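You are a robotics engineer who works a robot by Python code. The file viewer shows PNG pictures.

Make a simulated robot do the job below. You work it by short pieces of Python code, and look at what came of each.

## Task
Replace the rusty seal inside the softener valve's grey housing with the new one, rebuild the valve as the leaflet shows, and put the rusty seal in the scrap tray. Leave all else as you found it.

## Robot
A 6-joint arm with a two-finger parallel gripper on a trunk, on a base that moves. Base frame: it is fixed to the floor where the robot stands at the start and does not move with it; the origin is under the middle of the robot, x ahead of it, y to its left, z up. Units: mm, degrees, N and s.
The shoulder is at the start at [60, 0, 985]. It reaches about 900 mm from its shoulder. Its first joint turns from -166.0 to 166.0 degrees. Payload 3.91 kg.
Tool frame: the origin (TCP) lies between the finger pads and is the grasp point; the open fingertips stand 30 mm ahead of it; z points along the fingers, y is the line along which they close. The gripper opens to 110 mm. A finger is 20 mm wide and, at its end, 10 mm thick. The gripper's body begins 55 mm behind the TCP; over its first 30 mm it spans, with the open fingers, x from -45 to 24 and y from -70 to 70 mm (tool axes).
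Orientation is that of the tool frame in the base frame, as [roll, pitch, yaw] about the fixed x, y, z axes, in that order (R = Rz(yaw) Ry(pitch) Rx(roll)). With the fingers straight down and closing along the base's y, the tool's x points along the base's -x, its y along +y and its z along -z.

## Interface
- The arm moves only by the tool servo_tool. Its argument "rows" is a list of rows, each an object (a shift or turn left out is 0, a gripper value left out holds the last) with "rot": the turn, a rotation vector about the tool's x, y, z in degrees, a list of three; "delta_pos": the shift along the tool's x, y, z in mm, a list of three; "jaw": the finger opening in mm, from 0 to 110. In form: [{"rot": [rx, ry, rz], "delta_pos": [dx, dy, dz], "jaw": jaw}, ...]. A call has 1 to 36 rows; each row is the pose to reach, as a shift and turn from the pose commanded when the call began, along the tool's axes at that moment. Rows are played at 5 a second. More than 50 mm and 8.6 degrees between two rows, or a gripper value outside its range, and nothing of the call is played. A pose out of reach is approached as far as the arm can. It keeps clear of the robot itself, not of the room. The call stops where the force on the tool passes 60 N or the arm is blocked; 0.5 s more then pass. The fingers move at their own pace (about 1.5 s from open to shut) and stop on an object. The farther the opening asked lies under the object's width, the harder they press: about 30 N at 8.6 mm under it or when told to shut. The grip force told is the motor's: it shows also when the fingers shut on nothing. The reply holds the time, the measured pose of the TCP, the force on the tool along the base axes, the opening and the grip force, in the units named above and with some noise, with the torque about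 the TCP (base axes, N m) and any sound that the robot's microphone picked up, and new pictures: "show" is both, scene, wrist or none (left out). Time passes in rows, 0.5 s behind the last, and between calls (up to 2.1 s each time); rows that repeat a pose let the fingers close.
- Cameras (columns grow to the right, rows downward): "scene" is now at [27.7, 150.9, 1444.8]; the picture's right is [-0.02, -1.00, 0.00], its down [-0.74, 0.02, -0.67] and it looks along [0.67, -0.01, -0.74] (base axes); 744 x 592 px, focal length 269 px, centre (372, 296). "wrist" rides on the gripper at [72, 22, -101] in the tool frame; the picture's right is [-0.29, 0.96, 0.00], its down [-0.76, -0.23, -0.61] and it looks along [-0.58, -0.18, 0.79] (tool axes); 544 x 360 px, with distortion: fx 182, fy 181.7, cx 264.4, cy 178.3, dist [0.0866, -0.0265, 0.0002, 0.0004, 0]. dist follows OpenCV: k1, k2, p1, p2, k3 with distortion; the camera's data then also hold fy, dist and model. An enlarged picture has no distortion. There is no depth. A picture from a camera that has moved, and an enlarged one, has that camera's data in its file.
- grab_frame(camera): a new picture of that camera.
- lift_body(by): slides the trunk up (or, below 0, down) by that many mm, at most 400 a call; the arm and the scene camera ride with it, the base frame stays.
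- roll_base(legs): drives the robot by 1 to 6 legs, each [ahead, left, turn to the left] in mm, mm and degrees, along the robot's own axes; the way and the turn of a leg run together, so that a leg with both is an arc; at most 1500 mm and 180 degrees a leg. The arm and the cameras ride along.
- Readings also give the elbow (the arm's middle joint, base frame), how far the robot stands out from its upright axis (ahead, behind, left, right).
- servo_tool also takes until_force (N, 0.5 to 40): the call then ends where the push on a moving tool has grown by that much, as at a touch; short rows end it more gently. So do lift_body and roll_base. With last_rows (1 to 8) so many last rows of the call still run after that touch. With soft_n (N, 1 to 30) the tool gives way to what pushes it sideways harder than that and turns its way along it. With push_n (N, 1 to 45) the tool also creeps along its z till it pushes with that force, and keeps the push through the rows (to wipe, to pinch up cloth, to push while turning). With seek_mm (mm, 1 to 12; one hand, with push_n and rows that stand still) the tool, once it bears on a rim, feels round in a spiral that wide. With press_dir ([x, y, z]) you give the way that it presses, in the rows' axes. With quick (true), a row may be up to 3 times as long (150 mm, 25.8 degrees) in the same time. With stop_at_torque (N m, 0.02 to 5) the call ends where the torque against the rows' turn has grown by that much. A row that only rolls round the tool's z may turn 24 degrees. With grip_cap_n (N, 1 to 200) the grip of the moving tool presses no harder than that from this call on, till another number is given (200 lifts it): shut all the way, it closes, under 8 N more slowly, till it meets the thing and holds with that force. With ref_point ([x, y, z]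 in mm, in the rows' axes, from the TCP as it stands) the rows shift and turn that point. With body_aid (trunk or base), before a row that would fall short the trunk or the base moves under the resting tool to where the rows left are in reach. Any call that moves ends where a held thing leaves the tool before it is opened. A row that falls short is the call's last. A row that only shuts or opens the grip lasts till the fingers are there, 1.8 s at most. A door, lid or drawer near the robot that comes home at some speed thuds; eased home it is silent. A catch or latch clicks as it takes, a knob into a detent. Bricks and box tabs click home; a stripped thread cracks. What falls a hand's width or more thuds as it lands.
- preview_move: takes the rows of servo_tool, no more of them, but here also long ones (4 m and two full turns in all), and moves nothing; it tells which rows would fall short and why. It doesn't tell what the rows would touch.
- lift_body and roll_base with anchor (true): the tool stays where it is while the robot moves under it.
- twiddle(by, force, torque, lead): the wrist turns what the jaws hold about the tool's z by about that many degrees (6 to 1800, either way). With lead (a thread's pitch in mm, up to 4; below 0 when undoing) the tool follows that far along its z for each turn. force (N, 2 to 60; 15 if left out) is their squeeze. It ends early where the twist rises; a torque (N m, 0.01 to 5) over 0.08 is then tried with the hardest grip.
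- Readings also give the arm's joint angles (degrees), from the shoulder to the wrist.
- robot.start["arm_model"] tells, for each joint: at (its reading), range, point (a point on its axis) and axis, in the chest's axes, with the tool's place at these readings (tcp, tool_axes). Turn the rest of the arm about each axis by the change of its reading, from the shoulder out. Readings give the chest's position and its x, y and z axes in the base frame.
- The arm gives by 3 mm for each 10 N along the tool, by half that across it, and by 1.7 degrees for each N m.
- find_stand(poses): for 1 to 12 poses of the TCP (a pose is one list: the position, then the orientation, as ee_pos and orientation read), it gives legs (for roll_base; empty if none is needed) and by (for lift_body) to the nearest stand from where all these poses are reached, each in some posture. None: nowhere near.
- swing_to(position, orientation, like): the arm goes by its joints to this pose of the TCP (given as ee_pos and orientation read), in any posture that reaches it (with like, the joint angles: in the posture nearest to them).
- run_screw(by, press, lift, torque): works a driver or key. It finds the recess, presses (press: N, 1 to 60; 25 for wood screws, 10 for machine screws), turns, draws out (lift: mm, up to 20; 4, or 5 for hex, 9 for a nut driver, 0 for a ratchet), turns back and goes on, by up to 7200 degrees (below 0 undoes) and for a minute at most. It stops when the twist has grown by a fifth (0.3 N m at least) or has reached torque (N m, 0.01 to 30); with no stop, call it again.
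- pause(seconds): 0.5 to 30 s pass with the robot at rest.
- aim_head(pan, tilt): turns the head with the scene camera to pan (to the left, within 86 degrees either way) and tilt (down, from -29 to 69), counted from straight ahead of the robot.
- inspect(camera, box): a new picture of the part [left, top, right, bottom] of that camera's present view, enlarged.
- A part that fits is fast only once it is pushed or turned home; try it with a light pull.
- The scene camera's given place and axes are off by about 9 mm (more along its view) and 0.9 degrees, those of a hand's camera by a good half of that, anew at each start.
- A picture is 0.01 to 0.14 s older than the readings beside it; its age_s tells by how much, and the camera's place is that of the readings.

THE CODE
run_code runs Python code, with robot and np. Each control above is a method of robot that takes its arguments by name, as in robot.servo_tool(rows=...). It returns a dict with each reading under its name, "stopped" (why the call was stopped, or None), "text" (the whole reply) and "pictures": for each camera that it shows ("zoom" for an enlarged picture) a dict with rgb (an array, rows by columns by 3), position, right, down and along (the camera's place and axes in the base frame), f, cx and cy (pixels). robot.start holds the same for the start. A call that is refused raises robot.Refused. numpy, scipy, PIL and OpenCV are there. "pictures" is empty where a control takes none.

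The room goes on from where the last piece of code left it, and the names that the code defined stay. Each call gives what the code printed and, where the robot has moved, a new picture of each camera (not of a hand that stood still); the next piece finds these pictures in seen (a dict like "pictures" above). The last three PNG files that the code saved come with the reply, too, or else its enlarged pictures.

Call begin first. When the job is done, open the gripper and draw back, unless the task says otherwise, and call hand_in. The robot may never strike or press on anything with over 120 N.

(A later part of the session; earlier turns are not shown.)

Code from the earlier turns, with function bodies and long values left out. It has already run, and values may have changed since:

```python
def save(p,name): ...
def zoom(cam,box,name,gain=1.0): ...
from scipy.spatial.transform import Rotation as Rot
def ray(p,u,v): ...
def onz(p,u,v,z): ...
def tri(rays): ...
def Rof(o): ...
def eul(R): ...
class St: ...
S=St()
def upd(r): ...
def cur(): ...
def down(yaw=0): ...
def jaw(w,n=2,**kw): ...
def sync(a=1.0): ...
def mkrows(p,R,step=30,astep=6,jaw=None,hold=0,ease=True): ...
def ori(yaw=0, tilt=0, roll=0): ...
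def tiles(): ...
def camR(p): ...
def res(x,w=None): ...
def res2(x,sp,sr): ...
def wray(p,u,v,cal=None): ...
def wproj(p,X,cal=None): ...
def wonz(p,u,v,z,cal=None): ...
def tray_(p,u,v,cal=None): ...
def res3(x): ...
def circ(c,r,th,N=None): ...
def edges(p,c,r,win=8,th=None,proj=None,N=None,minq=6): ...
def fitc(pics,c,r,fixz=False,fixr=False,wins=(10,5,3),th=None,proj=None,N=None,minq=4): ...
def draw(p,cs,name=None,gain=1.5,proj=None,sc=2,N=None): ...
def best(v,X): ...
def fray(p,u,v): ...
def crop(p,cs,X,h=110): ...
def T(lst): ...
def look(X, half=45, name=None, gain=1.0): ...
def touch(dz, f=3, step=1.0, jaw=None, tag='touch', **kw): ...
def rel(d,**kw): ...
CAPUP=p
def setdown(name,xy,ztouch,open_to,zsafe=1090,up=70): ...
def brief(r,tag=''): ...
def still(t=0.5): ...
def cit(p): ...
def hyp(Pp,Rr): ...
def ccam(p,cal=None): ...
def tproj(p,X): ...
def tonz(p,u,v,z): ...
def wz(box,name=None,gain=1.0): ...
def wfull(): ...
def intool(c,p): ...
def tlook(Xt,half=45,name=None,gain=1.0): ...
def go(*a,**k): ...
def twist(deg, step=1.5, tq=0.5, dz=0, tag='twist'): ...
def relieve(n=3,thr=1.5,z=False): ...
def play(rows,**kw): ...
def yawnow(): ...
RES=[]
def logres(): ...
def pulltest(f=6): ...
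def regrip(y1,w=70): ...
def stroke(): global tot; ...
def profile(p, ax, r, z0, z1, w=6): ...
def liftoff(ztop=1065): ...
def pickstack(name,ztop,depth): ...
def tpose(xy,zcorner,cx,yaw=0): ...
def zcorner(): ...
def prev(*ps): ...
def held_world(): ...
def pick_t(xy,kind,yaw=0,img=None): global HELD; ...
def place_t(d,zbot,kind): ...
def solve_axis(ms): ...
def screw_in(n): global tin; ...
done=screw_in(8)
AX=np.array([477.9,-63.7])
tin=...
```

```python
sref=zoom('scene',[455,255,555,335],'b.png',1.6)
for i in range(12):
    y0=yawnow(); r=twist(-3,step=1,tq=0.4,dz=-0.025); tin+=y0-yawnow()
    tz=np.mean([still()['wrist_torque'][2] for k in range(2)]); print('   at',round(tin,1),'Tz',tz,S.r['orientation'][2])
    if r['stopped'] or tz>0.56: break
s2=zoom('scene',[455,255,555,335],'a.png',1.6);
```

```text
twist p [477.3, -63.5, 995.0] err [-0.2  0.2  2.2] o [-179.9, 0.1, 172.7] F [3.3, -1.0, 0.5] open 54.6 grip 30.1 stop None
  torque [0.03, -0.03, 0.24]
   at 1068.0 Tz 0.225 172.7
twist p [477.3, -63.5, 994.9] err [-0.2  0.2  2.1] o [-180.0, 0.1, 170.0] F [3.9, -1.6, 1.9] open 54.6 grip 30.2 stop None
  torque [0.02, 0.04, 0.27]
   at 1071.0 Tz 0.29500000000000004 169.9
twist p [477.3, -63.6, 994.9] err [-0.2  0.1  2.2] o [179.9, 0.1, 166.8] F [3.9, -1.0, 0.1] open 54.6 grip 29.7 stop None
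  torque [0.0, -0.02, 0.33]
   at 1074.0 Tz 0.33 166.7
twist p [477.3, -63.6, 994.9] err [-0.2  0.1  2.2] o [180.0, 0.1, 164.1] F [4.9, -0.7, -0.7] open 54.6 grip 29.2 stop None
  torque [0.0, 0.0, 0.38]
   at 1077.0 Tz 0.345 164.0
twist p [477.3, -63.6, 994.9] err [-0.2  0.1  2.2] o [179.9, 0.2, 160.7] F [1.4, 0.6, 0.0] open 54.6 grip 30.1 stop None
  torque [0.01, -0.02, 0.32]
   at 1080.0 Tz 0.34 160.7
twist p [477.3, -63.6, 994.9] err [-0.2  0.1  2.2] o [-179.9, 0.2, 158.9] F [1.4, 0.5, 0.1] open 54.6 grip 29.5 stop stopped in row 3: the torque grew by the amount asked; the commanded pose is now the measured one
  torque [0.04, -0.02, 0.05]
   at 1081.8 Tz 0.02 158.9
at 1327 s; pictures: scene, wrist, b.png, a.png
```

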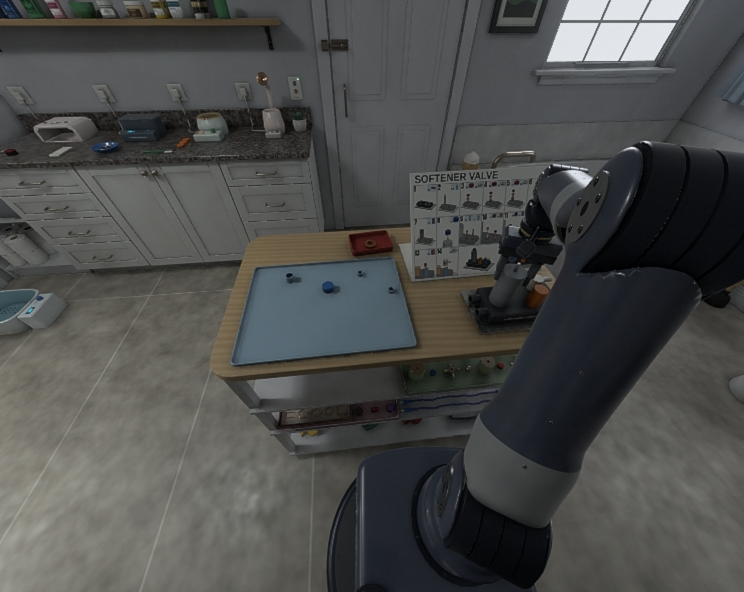

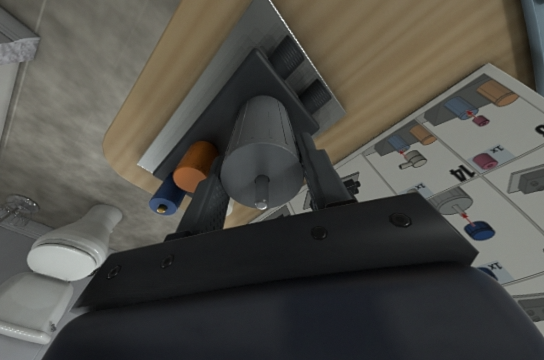

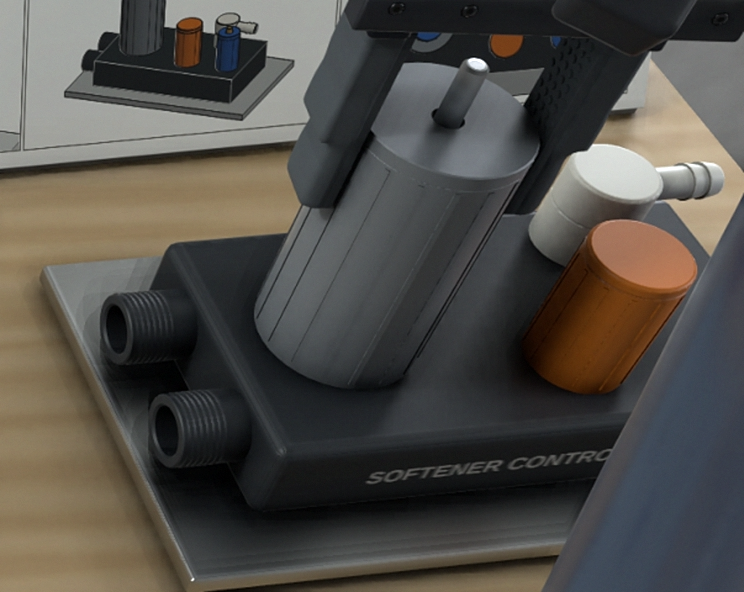

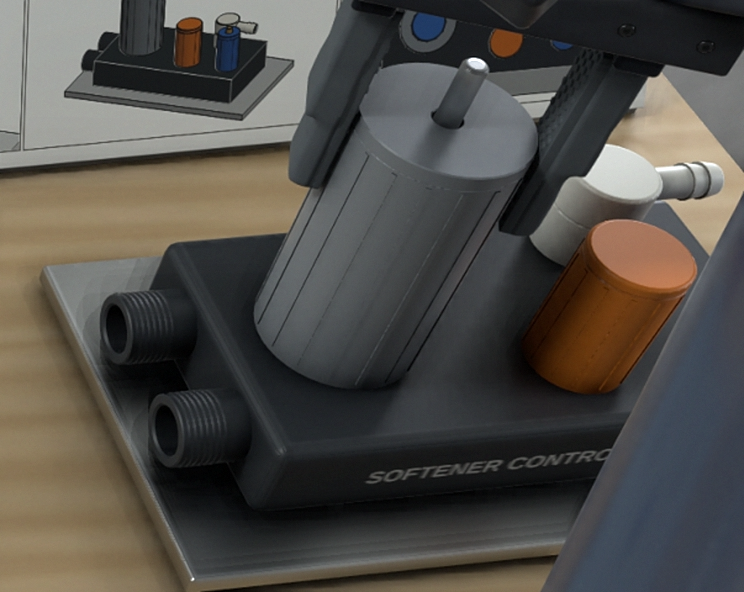

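```python
y0=S.r['orientation'][2]
r=twist(-4,step=0.5,tq=0.45); print('turned',y0-S.r['orientation'][2])
jaw(72,3); still(); sync(0.5)
S.cR=Rot.from_rotvec(Rot.from_matrix(cur()[1]@S.cR.T).as_rotvec()).as_matrix()@S.cR
r=touch(70,f=5,step=5); assert not r['stopped']
ms=[];m2=[]; RES2=[]
for y in (0,-70,0,70,0):
    go([*AX,1060],ori(y),hold=2,quiet=True); still(); logres()
    q=look([*AX,1008],46); ch=fitc([q],[*AX,997.5],26.9,fixz=True,wins=(14,8,4,3)); cs=fitc([q],[*AX,1018.5],3.8,fixz=True,fixr=True,wins=(12,8,4,3)); print(y,ch,cs,RES[-1]); ms.append((y,ch[0][:2])); m2.append((y,cs[0][:2]))
draw(q,[ch[0],cs[0]],'a.png',gain=1.3)
print(solve_axis(ms),solve_axis(m2))
```

```text
twist p [477.3, -63.6, 994.9] err [-0.2  0.1  2.2] o [-179.9, 0.2, 158.9] F [1.0, 0.0, 0.7] open 54.6 grip 29.9 stop stopped in row 4: the torque grew by the amount asked; the commanded pose is now the measured one
  torque [0.03, 0.0, 0.06]
turned 0.0
jaw p [477.0, -63.6, 995.4] err [-0.5  0.1  2.7] o [-179.9, 0.2, 158.9] F [0.24, -0.05, -0.34] open 72.5 grip 0.0 stop None
touch p [477.3, -63.6, 1065.3] err [0.1 0.1 1.3] o [-179.9, 0.2, 158.9] F [0.7, 0.5, -1.1] open 72.5 grip 0.0 stop None
0 (array([475.79, -63.25, 997.5 ,  26.72]), (65, 0.34)) (array([ 477.  ,  -64.11, 1018.5 ,    3.8 ]), (37, 0.48)) [ 0.2 -0.3  1.6  0.   0.2 -0.2]
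-70 (array([477.19, -62.89, 997.5 ,  26.73]), (63, 0.21)) (array([ 476.54,  -62.93, 1018.5 ,    3.8 ]), (62, 0.38)) [-0.3   0.1   1.8  -0.01  0.32  0.3 ]
0 (array([476.72, -63.3 , 997.5 ,  26.75]), (65, 0.29)) (array([ 476.58,  -63.32, 1018.5 ,    3.8 ]), (74, 0.48)) [-1.  -0.8  1.5  0.   0.2 -0.1]
70 (array([476.75, -64.46, 997.5 ,  26.73]), (65, 0.26)) (array([ 476.82,  -63.98, 1018.5 ,    3.8 ]), (64, 0.68)) [-0.8  -0.7   1.5   0.32 -0.01 -0.2 ]
0 (array([476.54, -63.89, 997.5 ,  26.77]), (65, 0.3)) (array([ 476.35,  -63.79, 1018.5 ,    3.8 ]), (79, 0.53)) [-0.6 -0.5  1.4  0.2  0.2  0.1]
(array([477.23, -63.56,   0.86]), array([ 0.58, -0.31, -0.25,  0.14, -0.35, -0.25,  0.19,  0.09, -0.17,  0.33])) (array([476.98, -63.63,   0.44]), array([-0.46,  0.48,  0.29, -0.28, -0.04, -0.3 ,  0.01, -0.07,  0.19,  0.16]))
at 1351 s; pictures: scene, wrist, a.png
```

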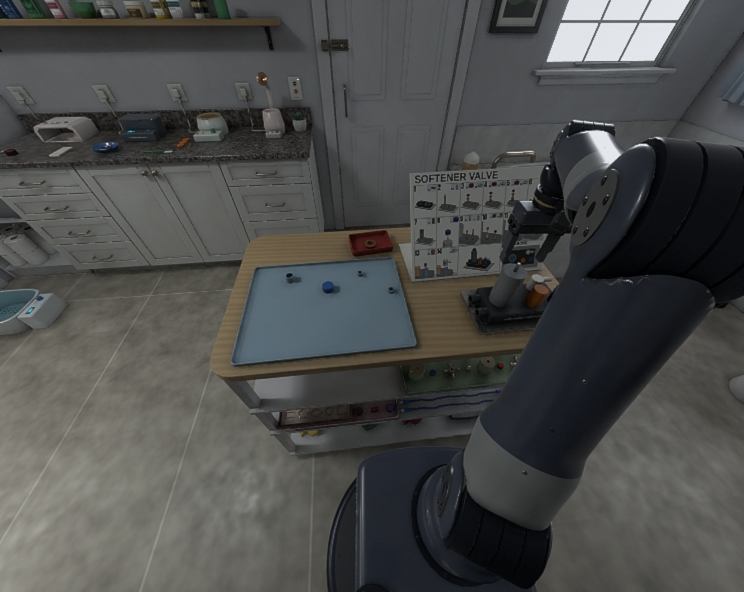

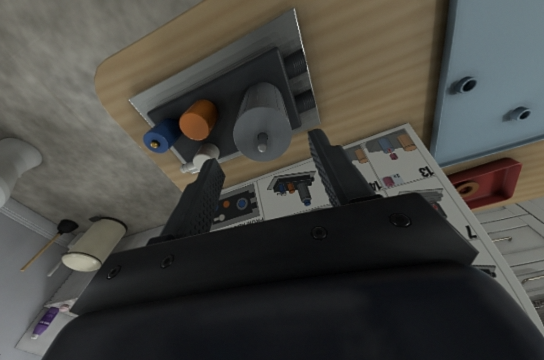

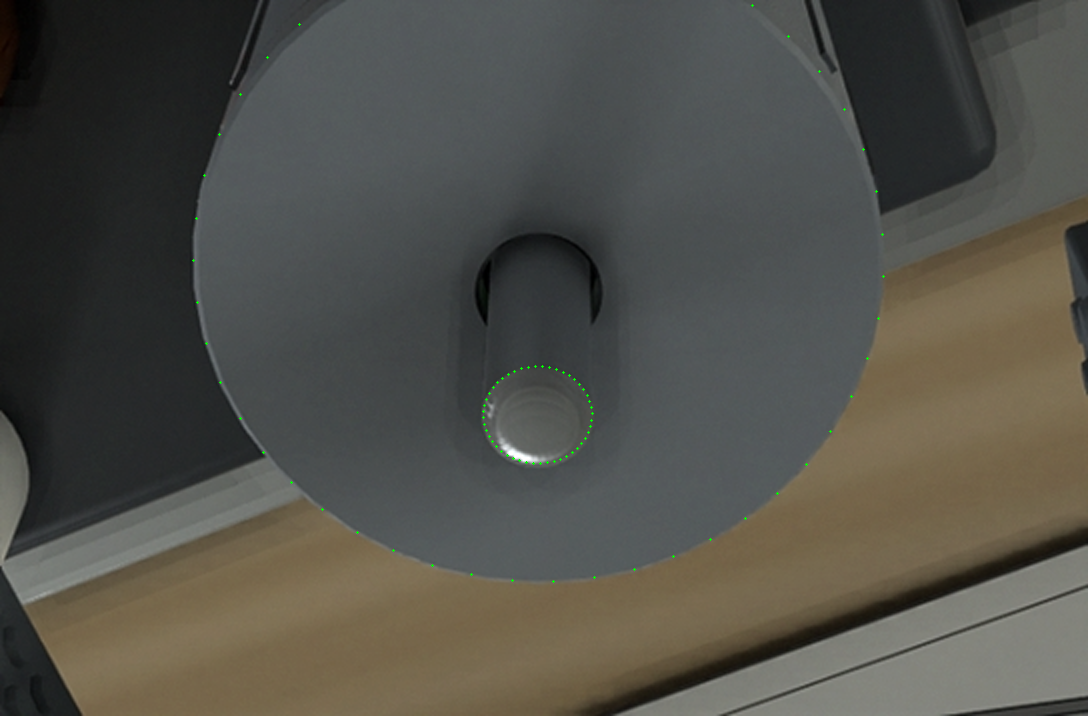

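```python
S.cp[2]+=1.2
AX=np.array([477.0,-63.6])
go([*AX,1080],ori(0),jaw=54,quiet=True)
C=np.array([561,399.5]); go([*C,1080],ori(0),step=35,quiet=True)
ms=[]
for y in (0,-70,70,0):
    go([*C,915],ori(y),step=25,hold=2,quiet=True); still()
    q=look([*C,870],42); co=fitc([q],[*C,871.5],16.3,fixz=True,wins=(24,12,8,4,3)); print(y,co); ms.append((y,co[0][:2]))
x,e=solve_axis(ms); print(x,e); C=x[:2]
draw(q,[co[0]],'a.png',sc=1)
assert np.abs(e).max()<1.5
r=go([*C,892],ori(0),step=5,hold=2,until_force=4); assert not r['stopped']
r=touch(-12,f=3.5,step=0.7); assert r['stopped']
rel([0,0,2.6],hold=2)
jaw(0,4,grip_cap_n=24); brief(still())
rel([0,0,25],step=5); still()
q=tlook([0,0,18],66); CAPH=q
thc=np.r_[np.linspace(2.4,3.9,30),np.linspace(-.8,.8,30)]
c=fitc([q],[0,0,15.4],16,proj=tproj,fixz=True,th=thc); print(c,fitc([CAPUP],[0,0,15.4],16,proj=tproj,fixz=True,th=thc))
draw(q,[c[0]],'b.png',proj=tproj)
```

```text
0 (array([559.09, 399.46, 871.5 ,  16.41]), (77, 0.82))
-70 (array([559.63, 400.38, 871.5 ,  16.51]), (78, 0.84))
70 (array([559.58, 398.63, 871.5 ,  16.48]), (75, 0.76))
0 (array([558.98, 399.61, 871.5 ,  16.4 ]), (78, 0.94))
[559.94 399.52   0.92] [-0.07  0.06 -0.01  0.01  0.04  0.03  0.04 -0.09]
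go p [560.9, 398.2, 893.8] err [ 1.  -1.3  1.8] o [179.9, -0.2, 179.9] F [-0.49, -0.09, -0.37] open 54.2 grip 0.0 stop None
touch p [561.5, 398.7, 883.9] err [ 1.6 -0.8  0. ] o [179.9, -0.1, 179.9] F [0.1, 0.2, -0.1] open 54.2 grip 0.0 stop stopped in row 18:(force)
go p [561.0, 399.5, 887.0] err [ 1.1 -0.   0.5] o [179.9, -0.2, 179.9] F [0.02, -0.06, 0.46] open 54.3 grip 0.0 stop None
jaw p [560.9, 399.6, 887.1] err [1.  0.1 0.6] o [-179.9, 0.1, 179.9] F [-0.23, -0.07, 0.27] open 31.9 grip 22.0 stop None
 p [560.9, 399.6, 887.1] err [1.  0.1 0.6] o [-179.9, 0.1, 179.9] F [0.08, -0.05, 0.44] open 31.9 grip 22.1 stop None
go p [559.8, 398.8, 910.7] err [-0.1 -0.7 -0.8] o [-179.9, 0.2, 179.9] F [0.2, 0.2, -0.2] open 31.9 grip 21.8 stop None
(array([ 0.22, -0.36, 15.4 , 16.81]), (55, 0.38)) (array([-2.07, -2.6 , 15.4 , 17.32]), (14, 0.84))
at 1384 s; pictures: scene, wrist, a.png, b.png
```

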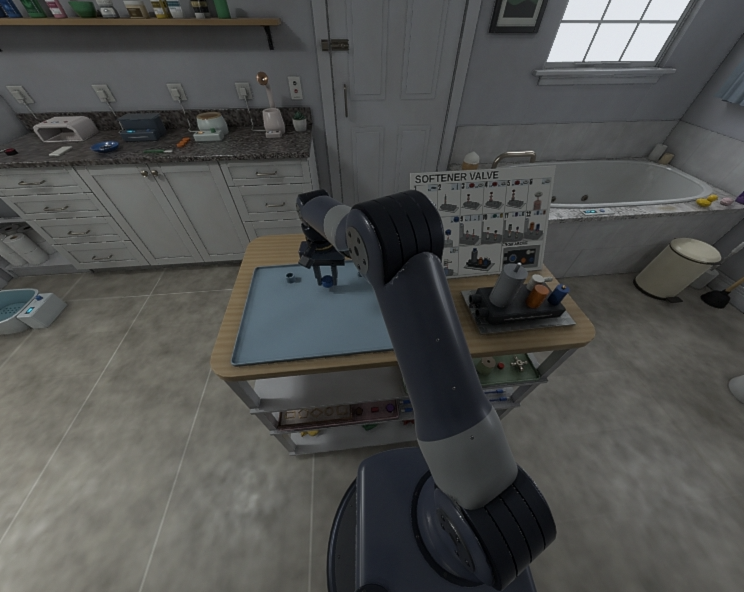

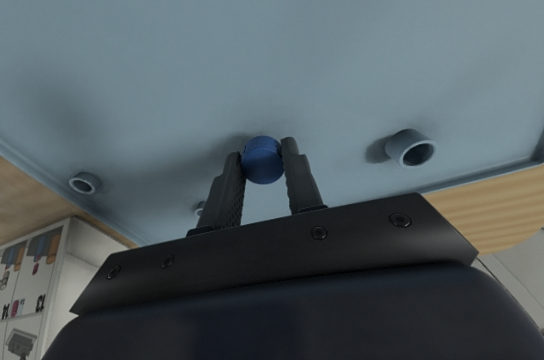

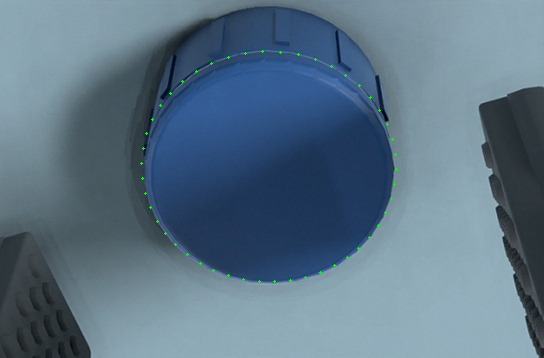

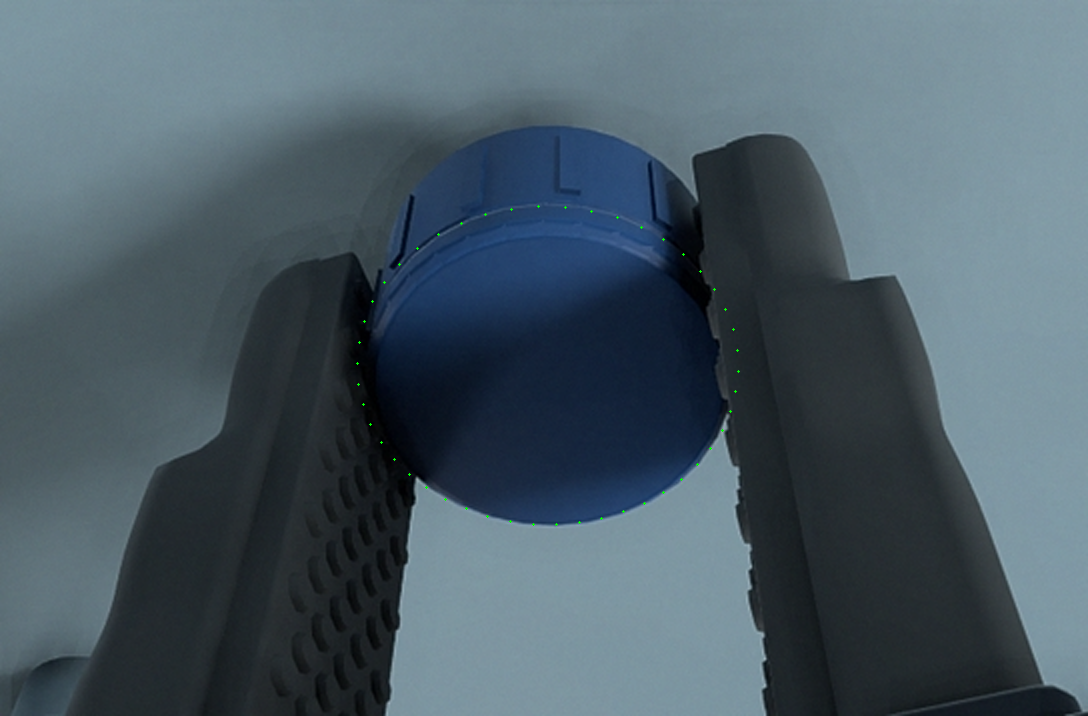

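```python
go([*C,1085],ori(0),step=25,quiet=True)
go([*AX,1085],ori(0),step=35,quiet=True)
go([*AX,1060],ori(0),step=6,hold=2,until_force=4); still()
q=look([*AX,1005],60)
thh=np.linspace(np.pi-1.2,np.pi+1.2,60)
ch=fitc([q],[*AX,997.5],26.75,fixz=True,fixr=True,th=thh,wins=(10,6,4,3)); print(ch)
draw(q,[ch[0]],'a.png')
zoom('scene',[490,240,550,288],'b.png',1.6);
```

```text
go p [475.6, -63.6, 1058.9] err [-1.4  0.  -1.1] o [179.7, 0.1, 179.9] F [0.5, -0.17, 0.23] open 31.9 grip 21.7 stop None
(array([477.24, -64.08, 997.5 ,  26.75]), (58, 0.55))
at 1393 s; pictures: scene, wrist, a.png, b.png
```

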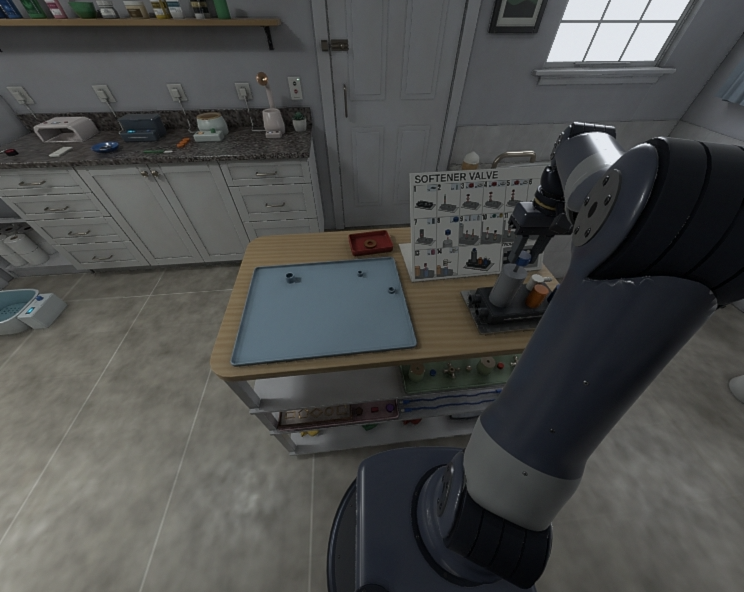

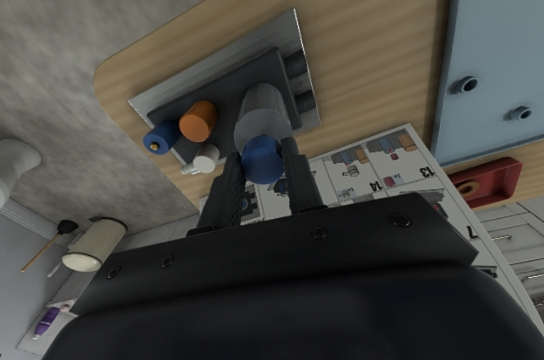

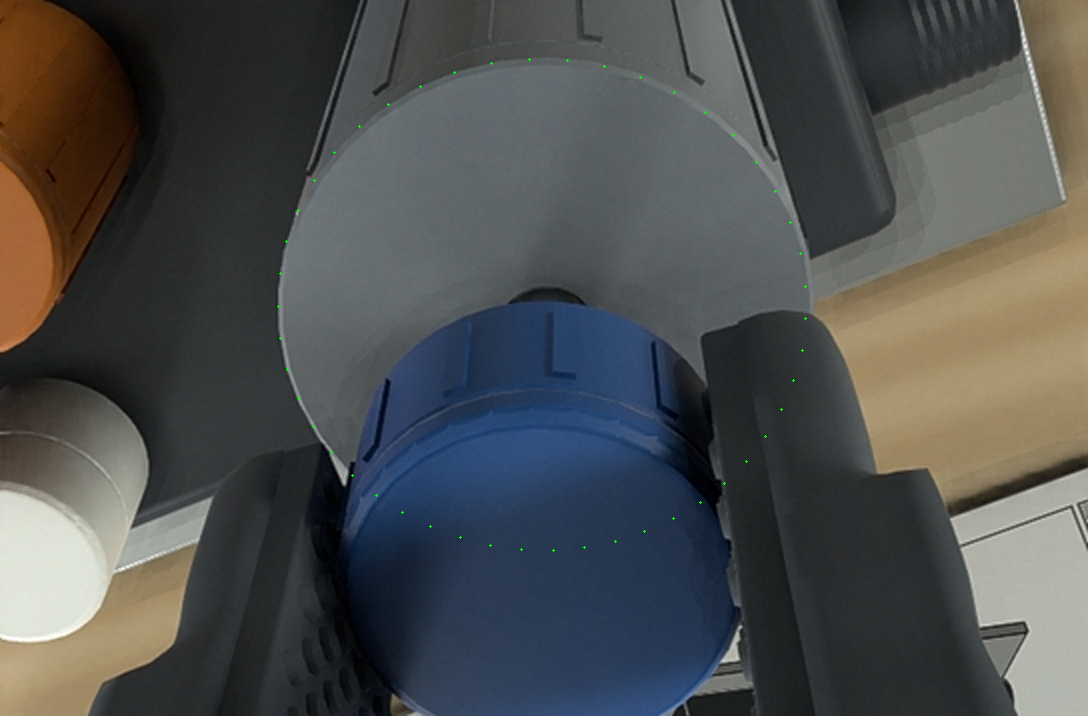

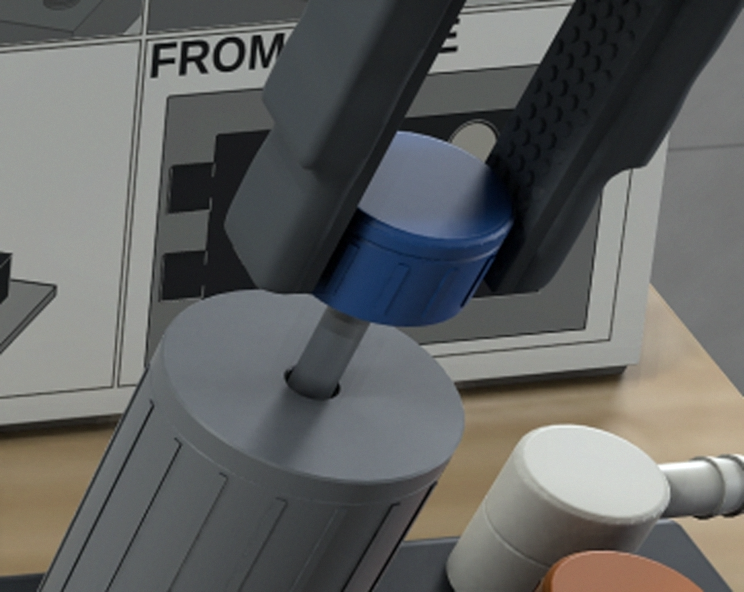

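```python
rel([0.2,-0.3,0],hold=1,quiet=True)
r=touch(-24,f=4,step=0.7); print(r['text'].split('\n')[-2:])
brief(still())
zoom('scene',[490,240,550,288],'b.png',1.6);
```

```text
touch p [478.0, -64.4, 1038.6] err [ 0.8 -0.5  0. ] o [179.7, 0.1, 179.9] F [-1.0, -0.3, -0.2] open 31.9 grip 22.5 stop stopped in row 34:(force)
['head pan, tilt: [-1.3, 47.8]', "stopped in row 34: the force on the tool changed by as much as was asked; the commanded pose now lies on the row's line, as far along as the tool got"]
 p [477.9, -64.5, 1038.6] err [ 0.7 -0.6  0. ] o [179.7, 0.1, 179.9] F [0.18, -0.39, 1.08] open 31.9 grip 22.1 stop None
at 1401 s; pictures: scene, wrist, b.png
```

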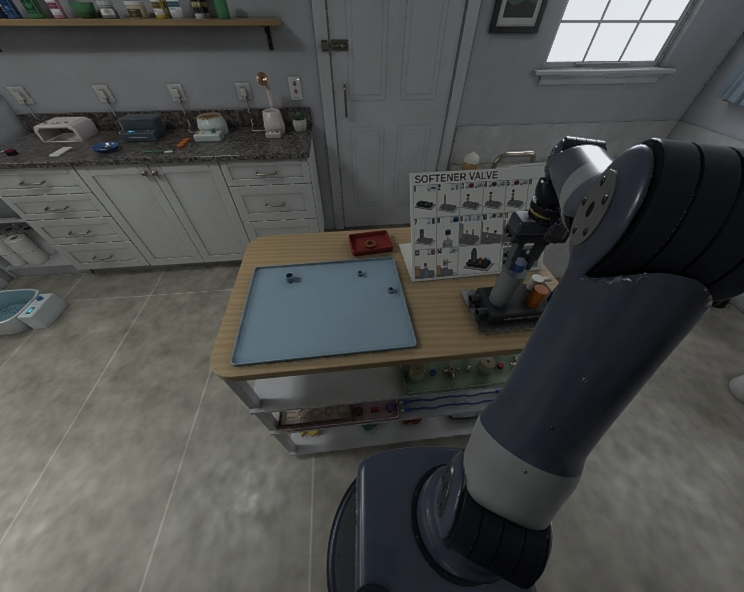

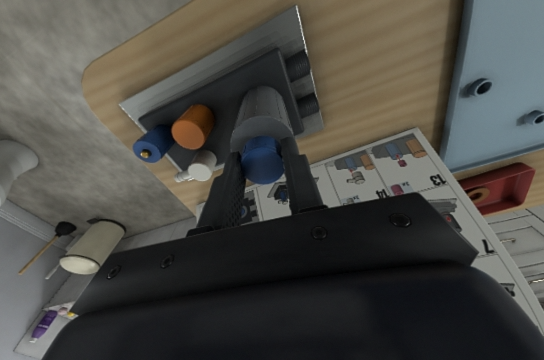

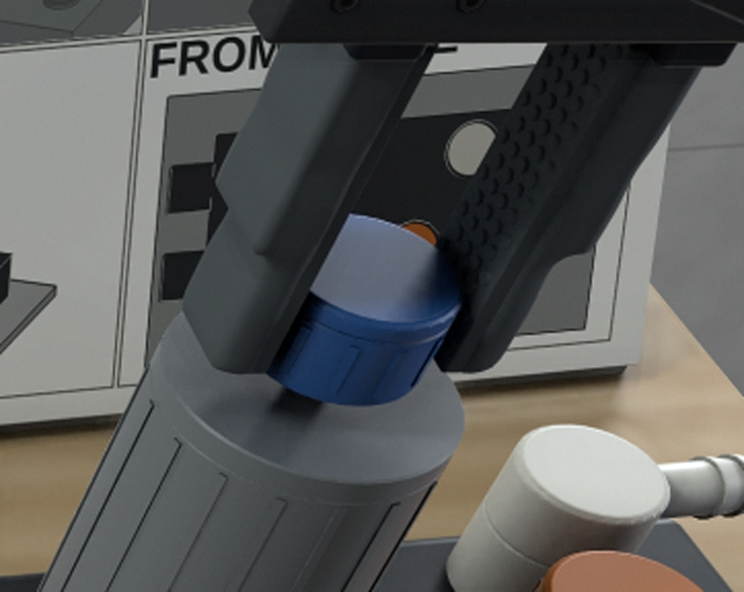

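```python
r=touch(-9,f=16,step=0.6,grip_cap_n=200); print(r['text'])
q=tlook([0,0,18],66,'a.png',1.5)
```

```text
touch p [478.0, -64.4, 1038.7] err [ 0.8 -0.5  0. ] o [179.7, 0.0, 179.9] F [-1.7, -0.1, 1.5] open 31.7 grip 30.1 stop stopped in row 15:(force) heard: snap
time: 1404.6
ee_pos: [478.0, -64.4, 1038.7]
orientation: [179.7, 0.0, 179.9]
wrist_force: [-1.7, -0.1, 1.5]
wrist_torque: [-0.03, 0.04, 0.01]
opening: 31.7
grip_force: 30.1
joint angles: [24.2, 29.0, 0.0, 68.6, 0.3, 82.4, -24.1]
elbow: [172.9, 69.4, 1317.3]
joints allow a turn about the tool's z of: [190.0, -140.0]
trunk travel left (down, up): [-426.0, 164.0]
robot x, y, heading: [-23.6, 132.6, -0.0]
stands out: [549.0, 296.0, 296.0, 296.0]
chest position: [-20.1, 131.2, 985.5]
chest axes: [[1.0, 0.0019, -0.0005], [-0.0019, 1.0, -0.0001], [0.0005, 0.0001, 1.0]]
head pan, tilt: [-1.3, 47.8]
heard: snap
stopped in row 15: the force on the tool changed by as much as was asked; the commanded pose now lies on the row's line, as far along as the tool got
at 1405 s; pictures: scene, wrist, a.png
```

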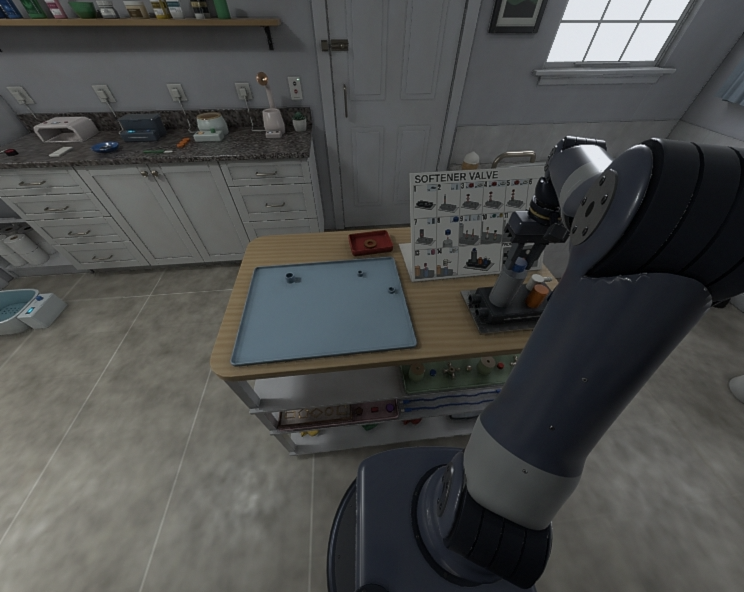

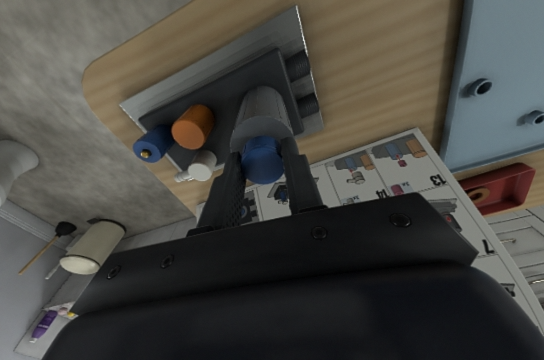

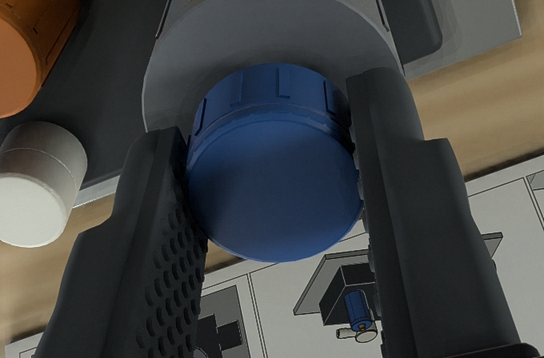

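```python
pop=False
for i in range(3):
    r=rel([0,0,0.8],hold=2); pop|='heard' in r['text']; f=still(); pop|='heard' in f['text']; print('  Fz',f['mean force'][2])
    if f['mean force'][2]<-2.3: break
r=rel([0,0,-0.8*(i+1)],hold=2); pop|='heard' in r['text']; print('pop',pop)
assert not pop and f['mean force'][2]<-1.5
jaw(70,3)
r=touch(60,f=5,step=5); assert not r['stopped']
go([425,-67.5+4,1085],ori(0,35),hold=2); still()
p2=wz([225,85,315,150]); draw(p2,[[*AX,1024,16.7],[*AX,1006,16.7],[*AX,998,27]],'a.png',1.8)
go([380,-100,1140],ori(0),jaw=110,quiet=True)
go([273,-137,1125],ori(0),hold=2)
zoom('scene',[450,245,590,355],'b.png',1.5)
zoom('scene',[215,215,435,385],'c.png',1.4);
```

```text
go p [477.6, -64.3, 1038.7] err [ 0.4 -0.4 -0.8] o [179.7, 0.1, 179.9] F [0.05, -0.02, 1.51] open 31.7 grip 29.8 stop None
  Fz 1.2
go p [478.1, -64.4, 1038.9] err [ 0.9 -0.5 -1.4] o [179.8, -0.2, 179.8] F [-0.99, 0.08, -0.49] open 31.7 grip 29.6 stop None
  Fz -0.82
go p [477.0, -63.2, 1039.2] err [-0.2  0.7 -1.9] o [179.8, -0.2, 179.8] F [-2.17, 0.11, -1.69] open 31.7 grip 29.3 stop None
  Fz -2.85
go p [477.0, -63.8, 1037.9] err [-0.2  0.1 -0.8] o [179.8, 0.1, 179.9] F [-0.12, 0.0, 0.7] open 31.7 grip 29.0 stop None
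pop False
jaw p [478.3, -63.2, 1035.9] err [ 1.1  0.7 -2.8] o [179.8, 0.0, 179.9] F [-0.1, 0.2, 0.27] open 70.0 grip 0.1 stop None
touch p [478.4, -63.4, 1096.3] err [ 1.2  0.5 -2.4] o [179.8, 0.0, 179.9] F [0.1, 0.0, -0.1] open 70.0 grip 0.0 stop None
go p [425.1, -63.4, 1084.1] err [ 0.1  0.1 -0.9] o [179.9, 35.1, 179.9] F [-0.05, -0.37, 0.12] open 70.0 grip 0.2 stop None
go p [272.5, -137.7, 1123.6] err [-0.5 -0.7 -1.4] o [179.8, 0.1, 179.8] F [-0.21, -0.05, -0.23] open 109.8 grip 0.1 stop None
at 1420 s; pictures: scene, wrist, a.png, b.png, c.png
```

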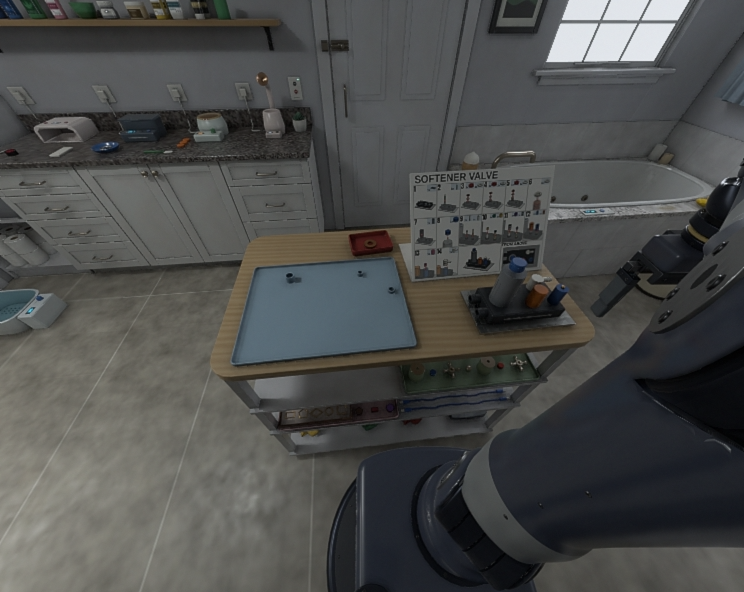

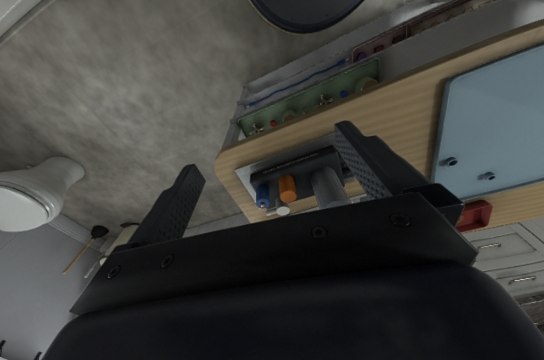

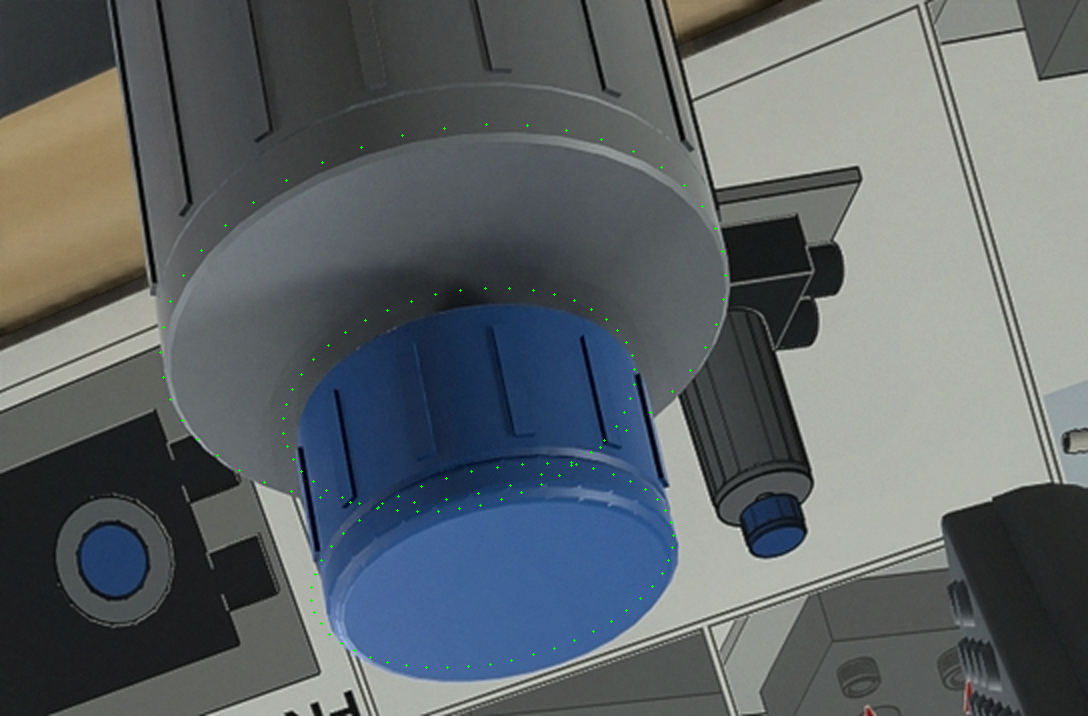

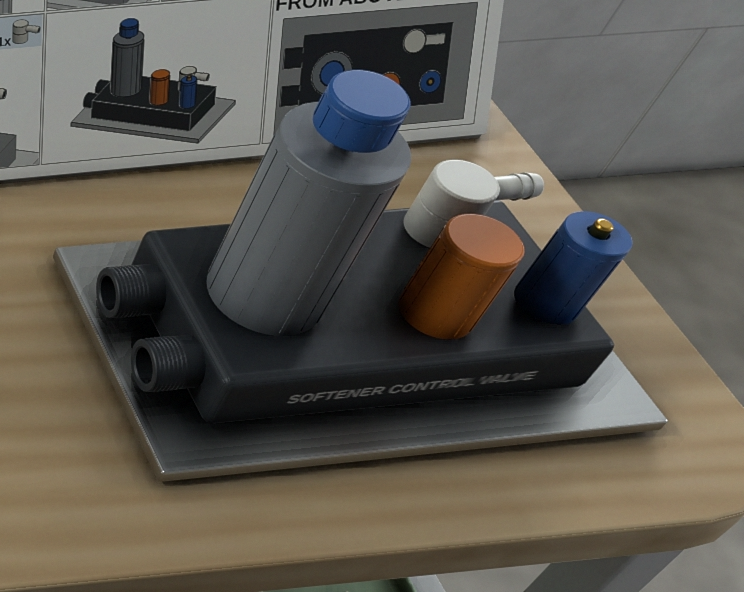

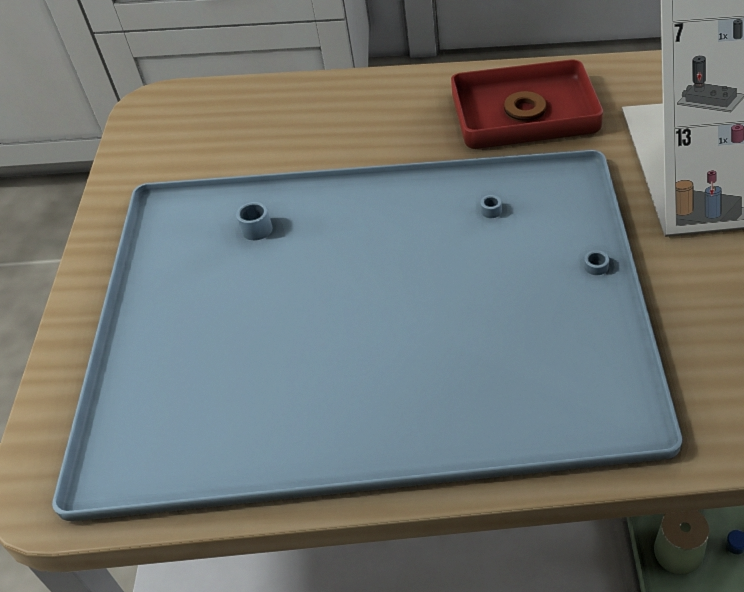

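Request:
hand_in()

```text
Handed in.
```

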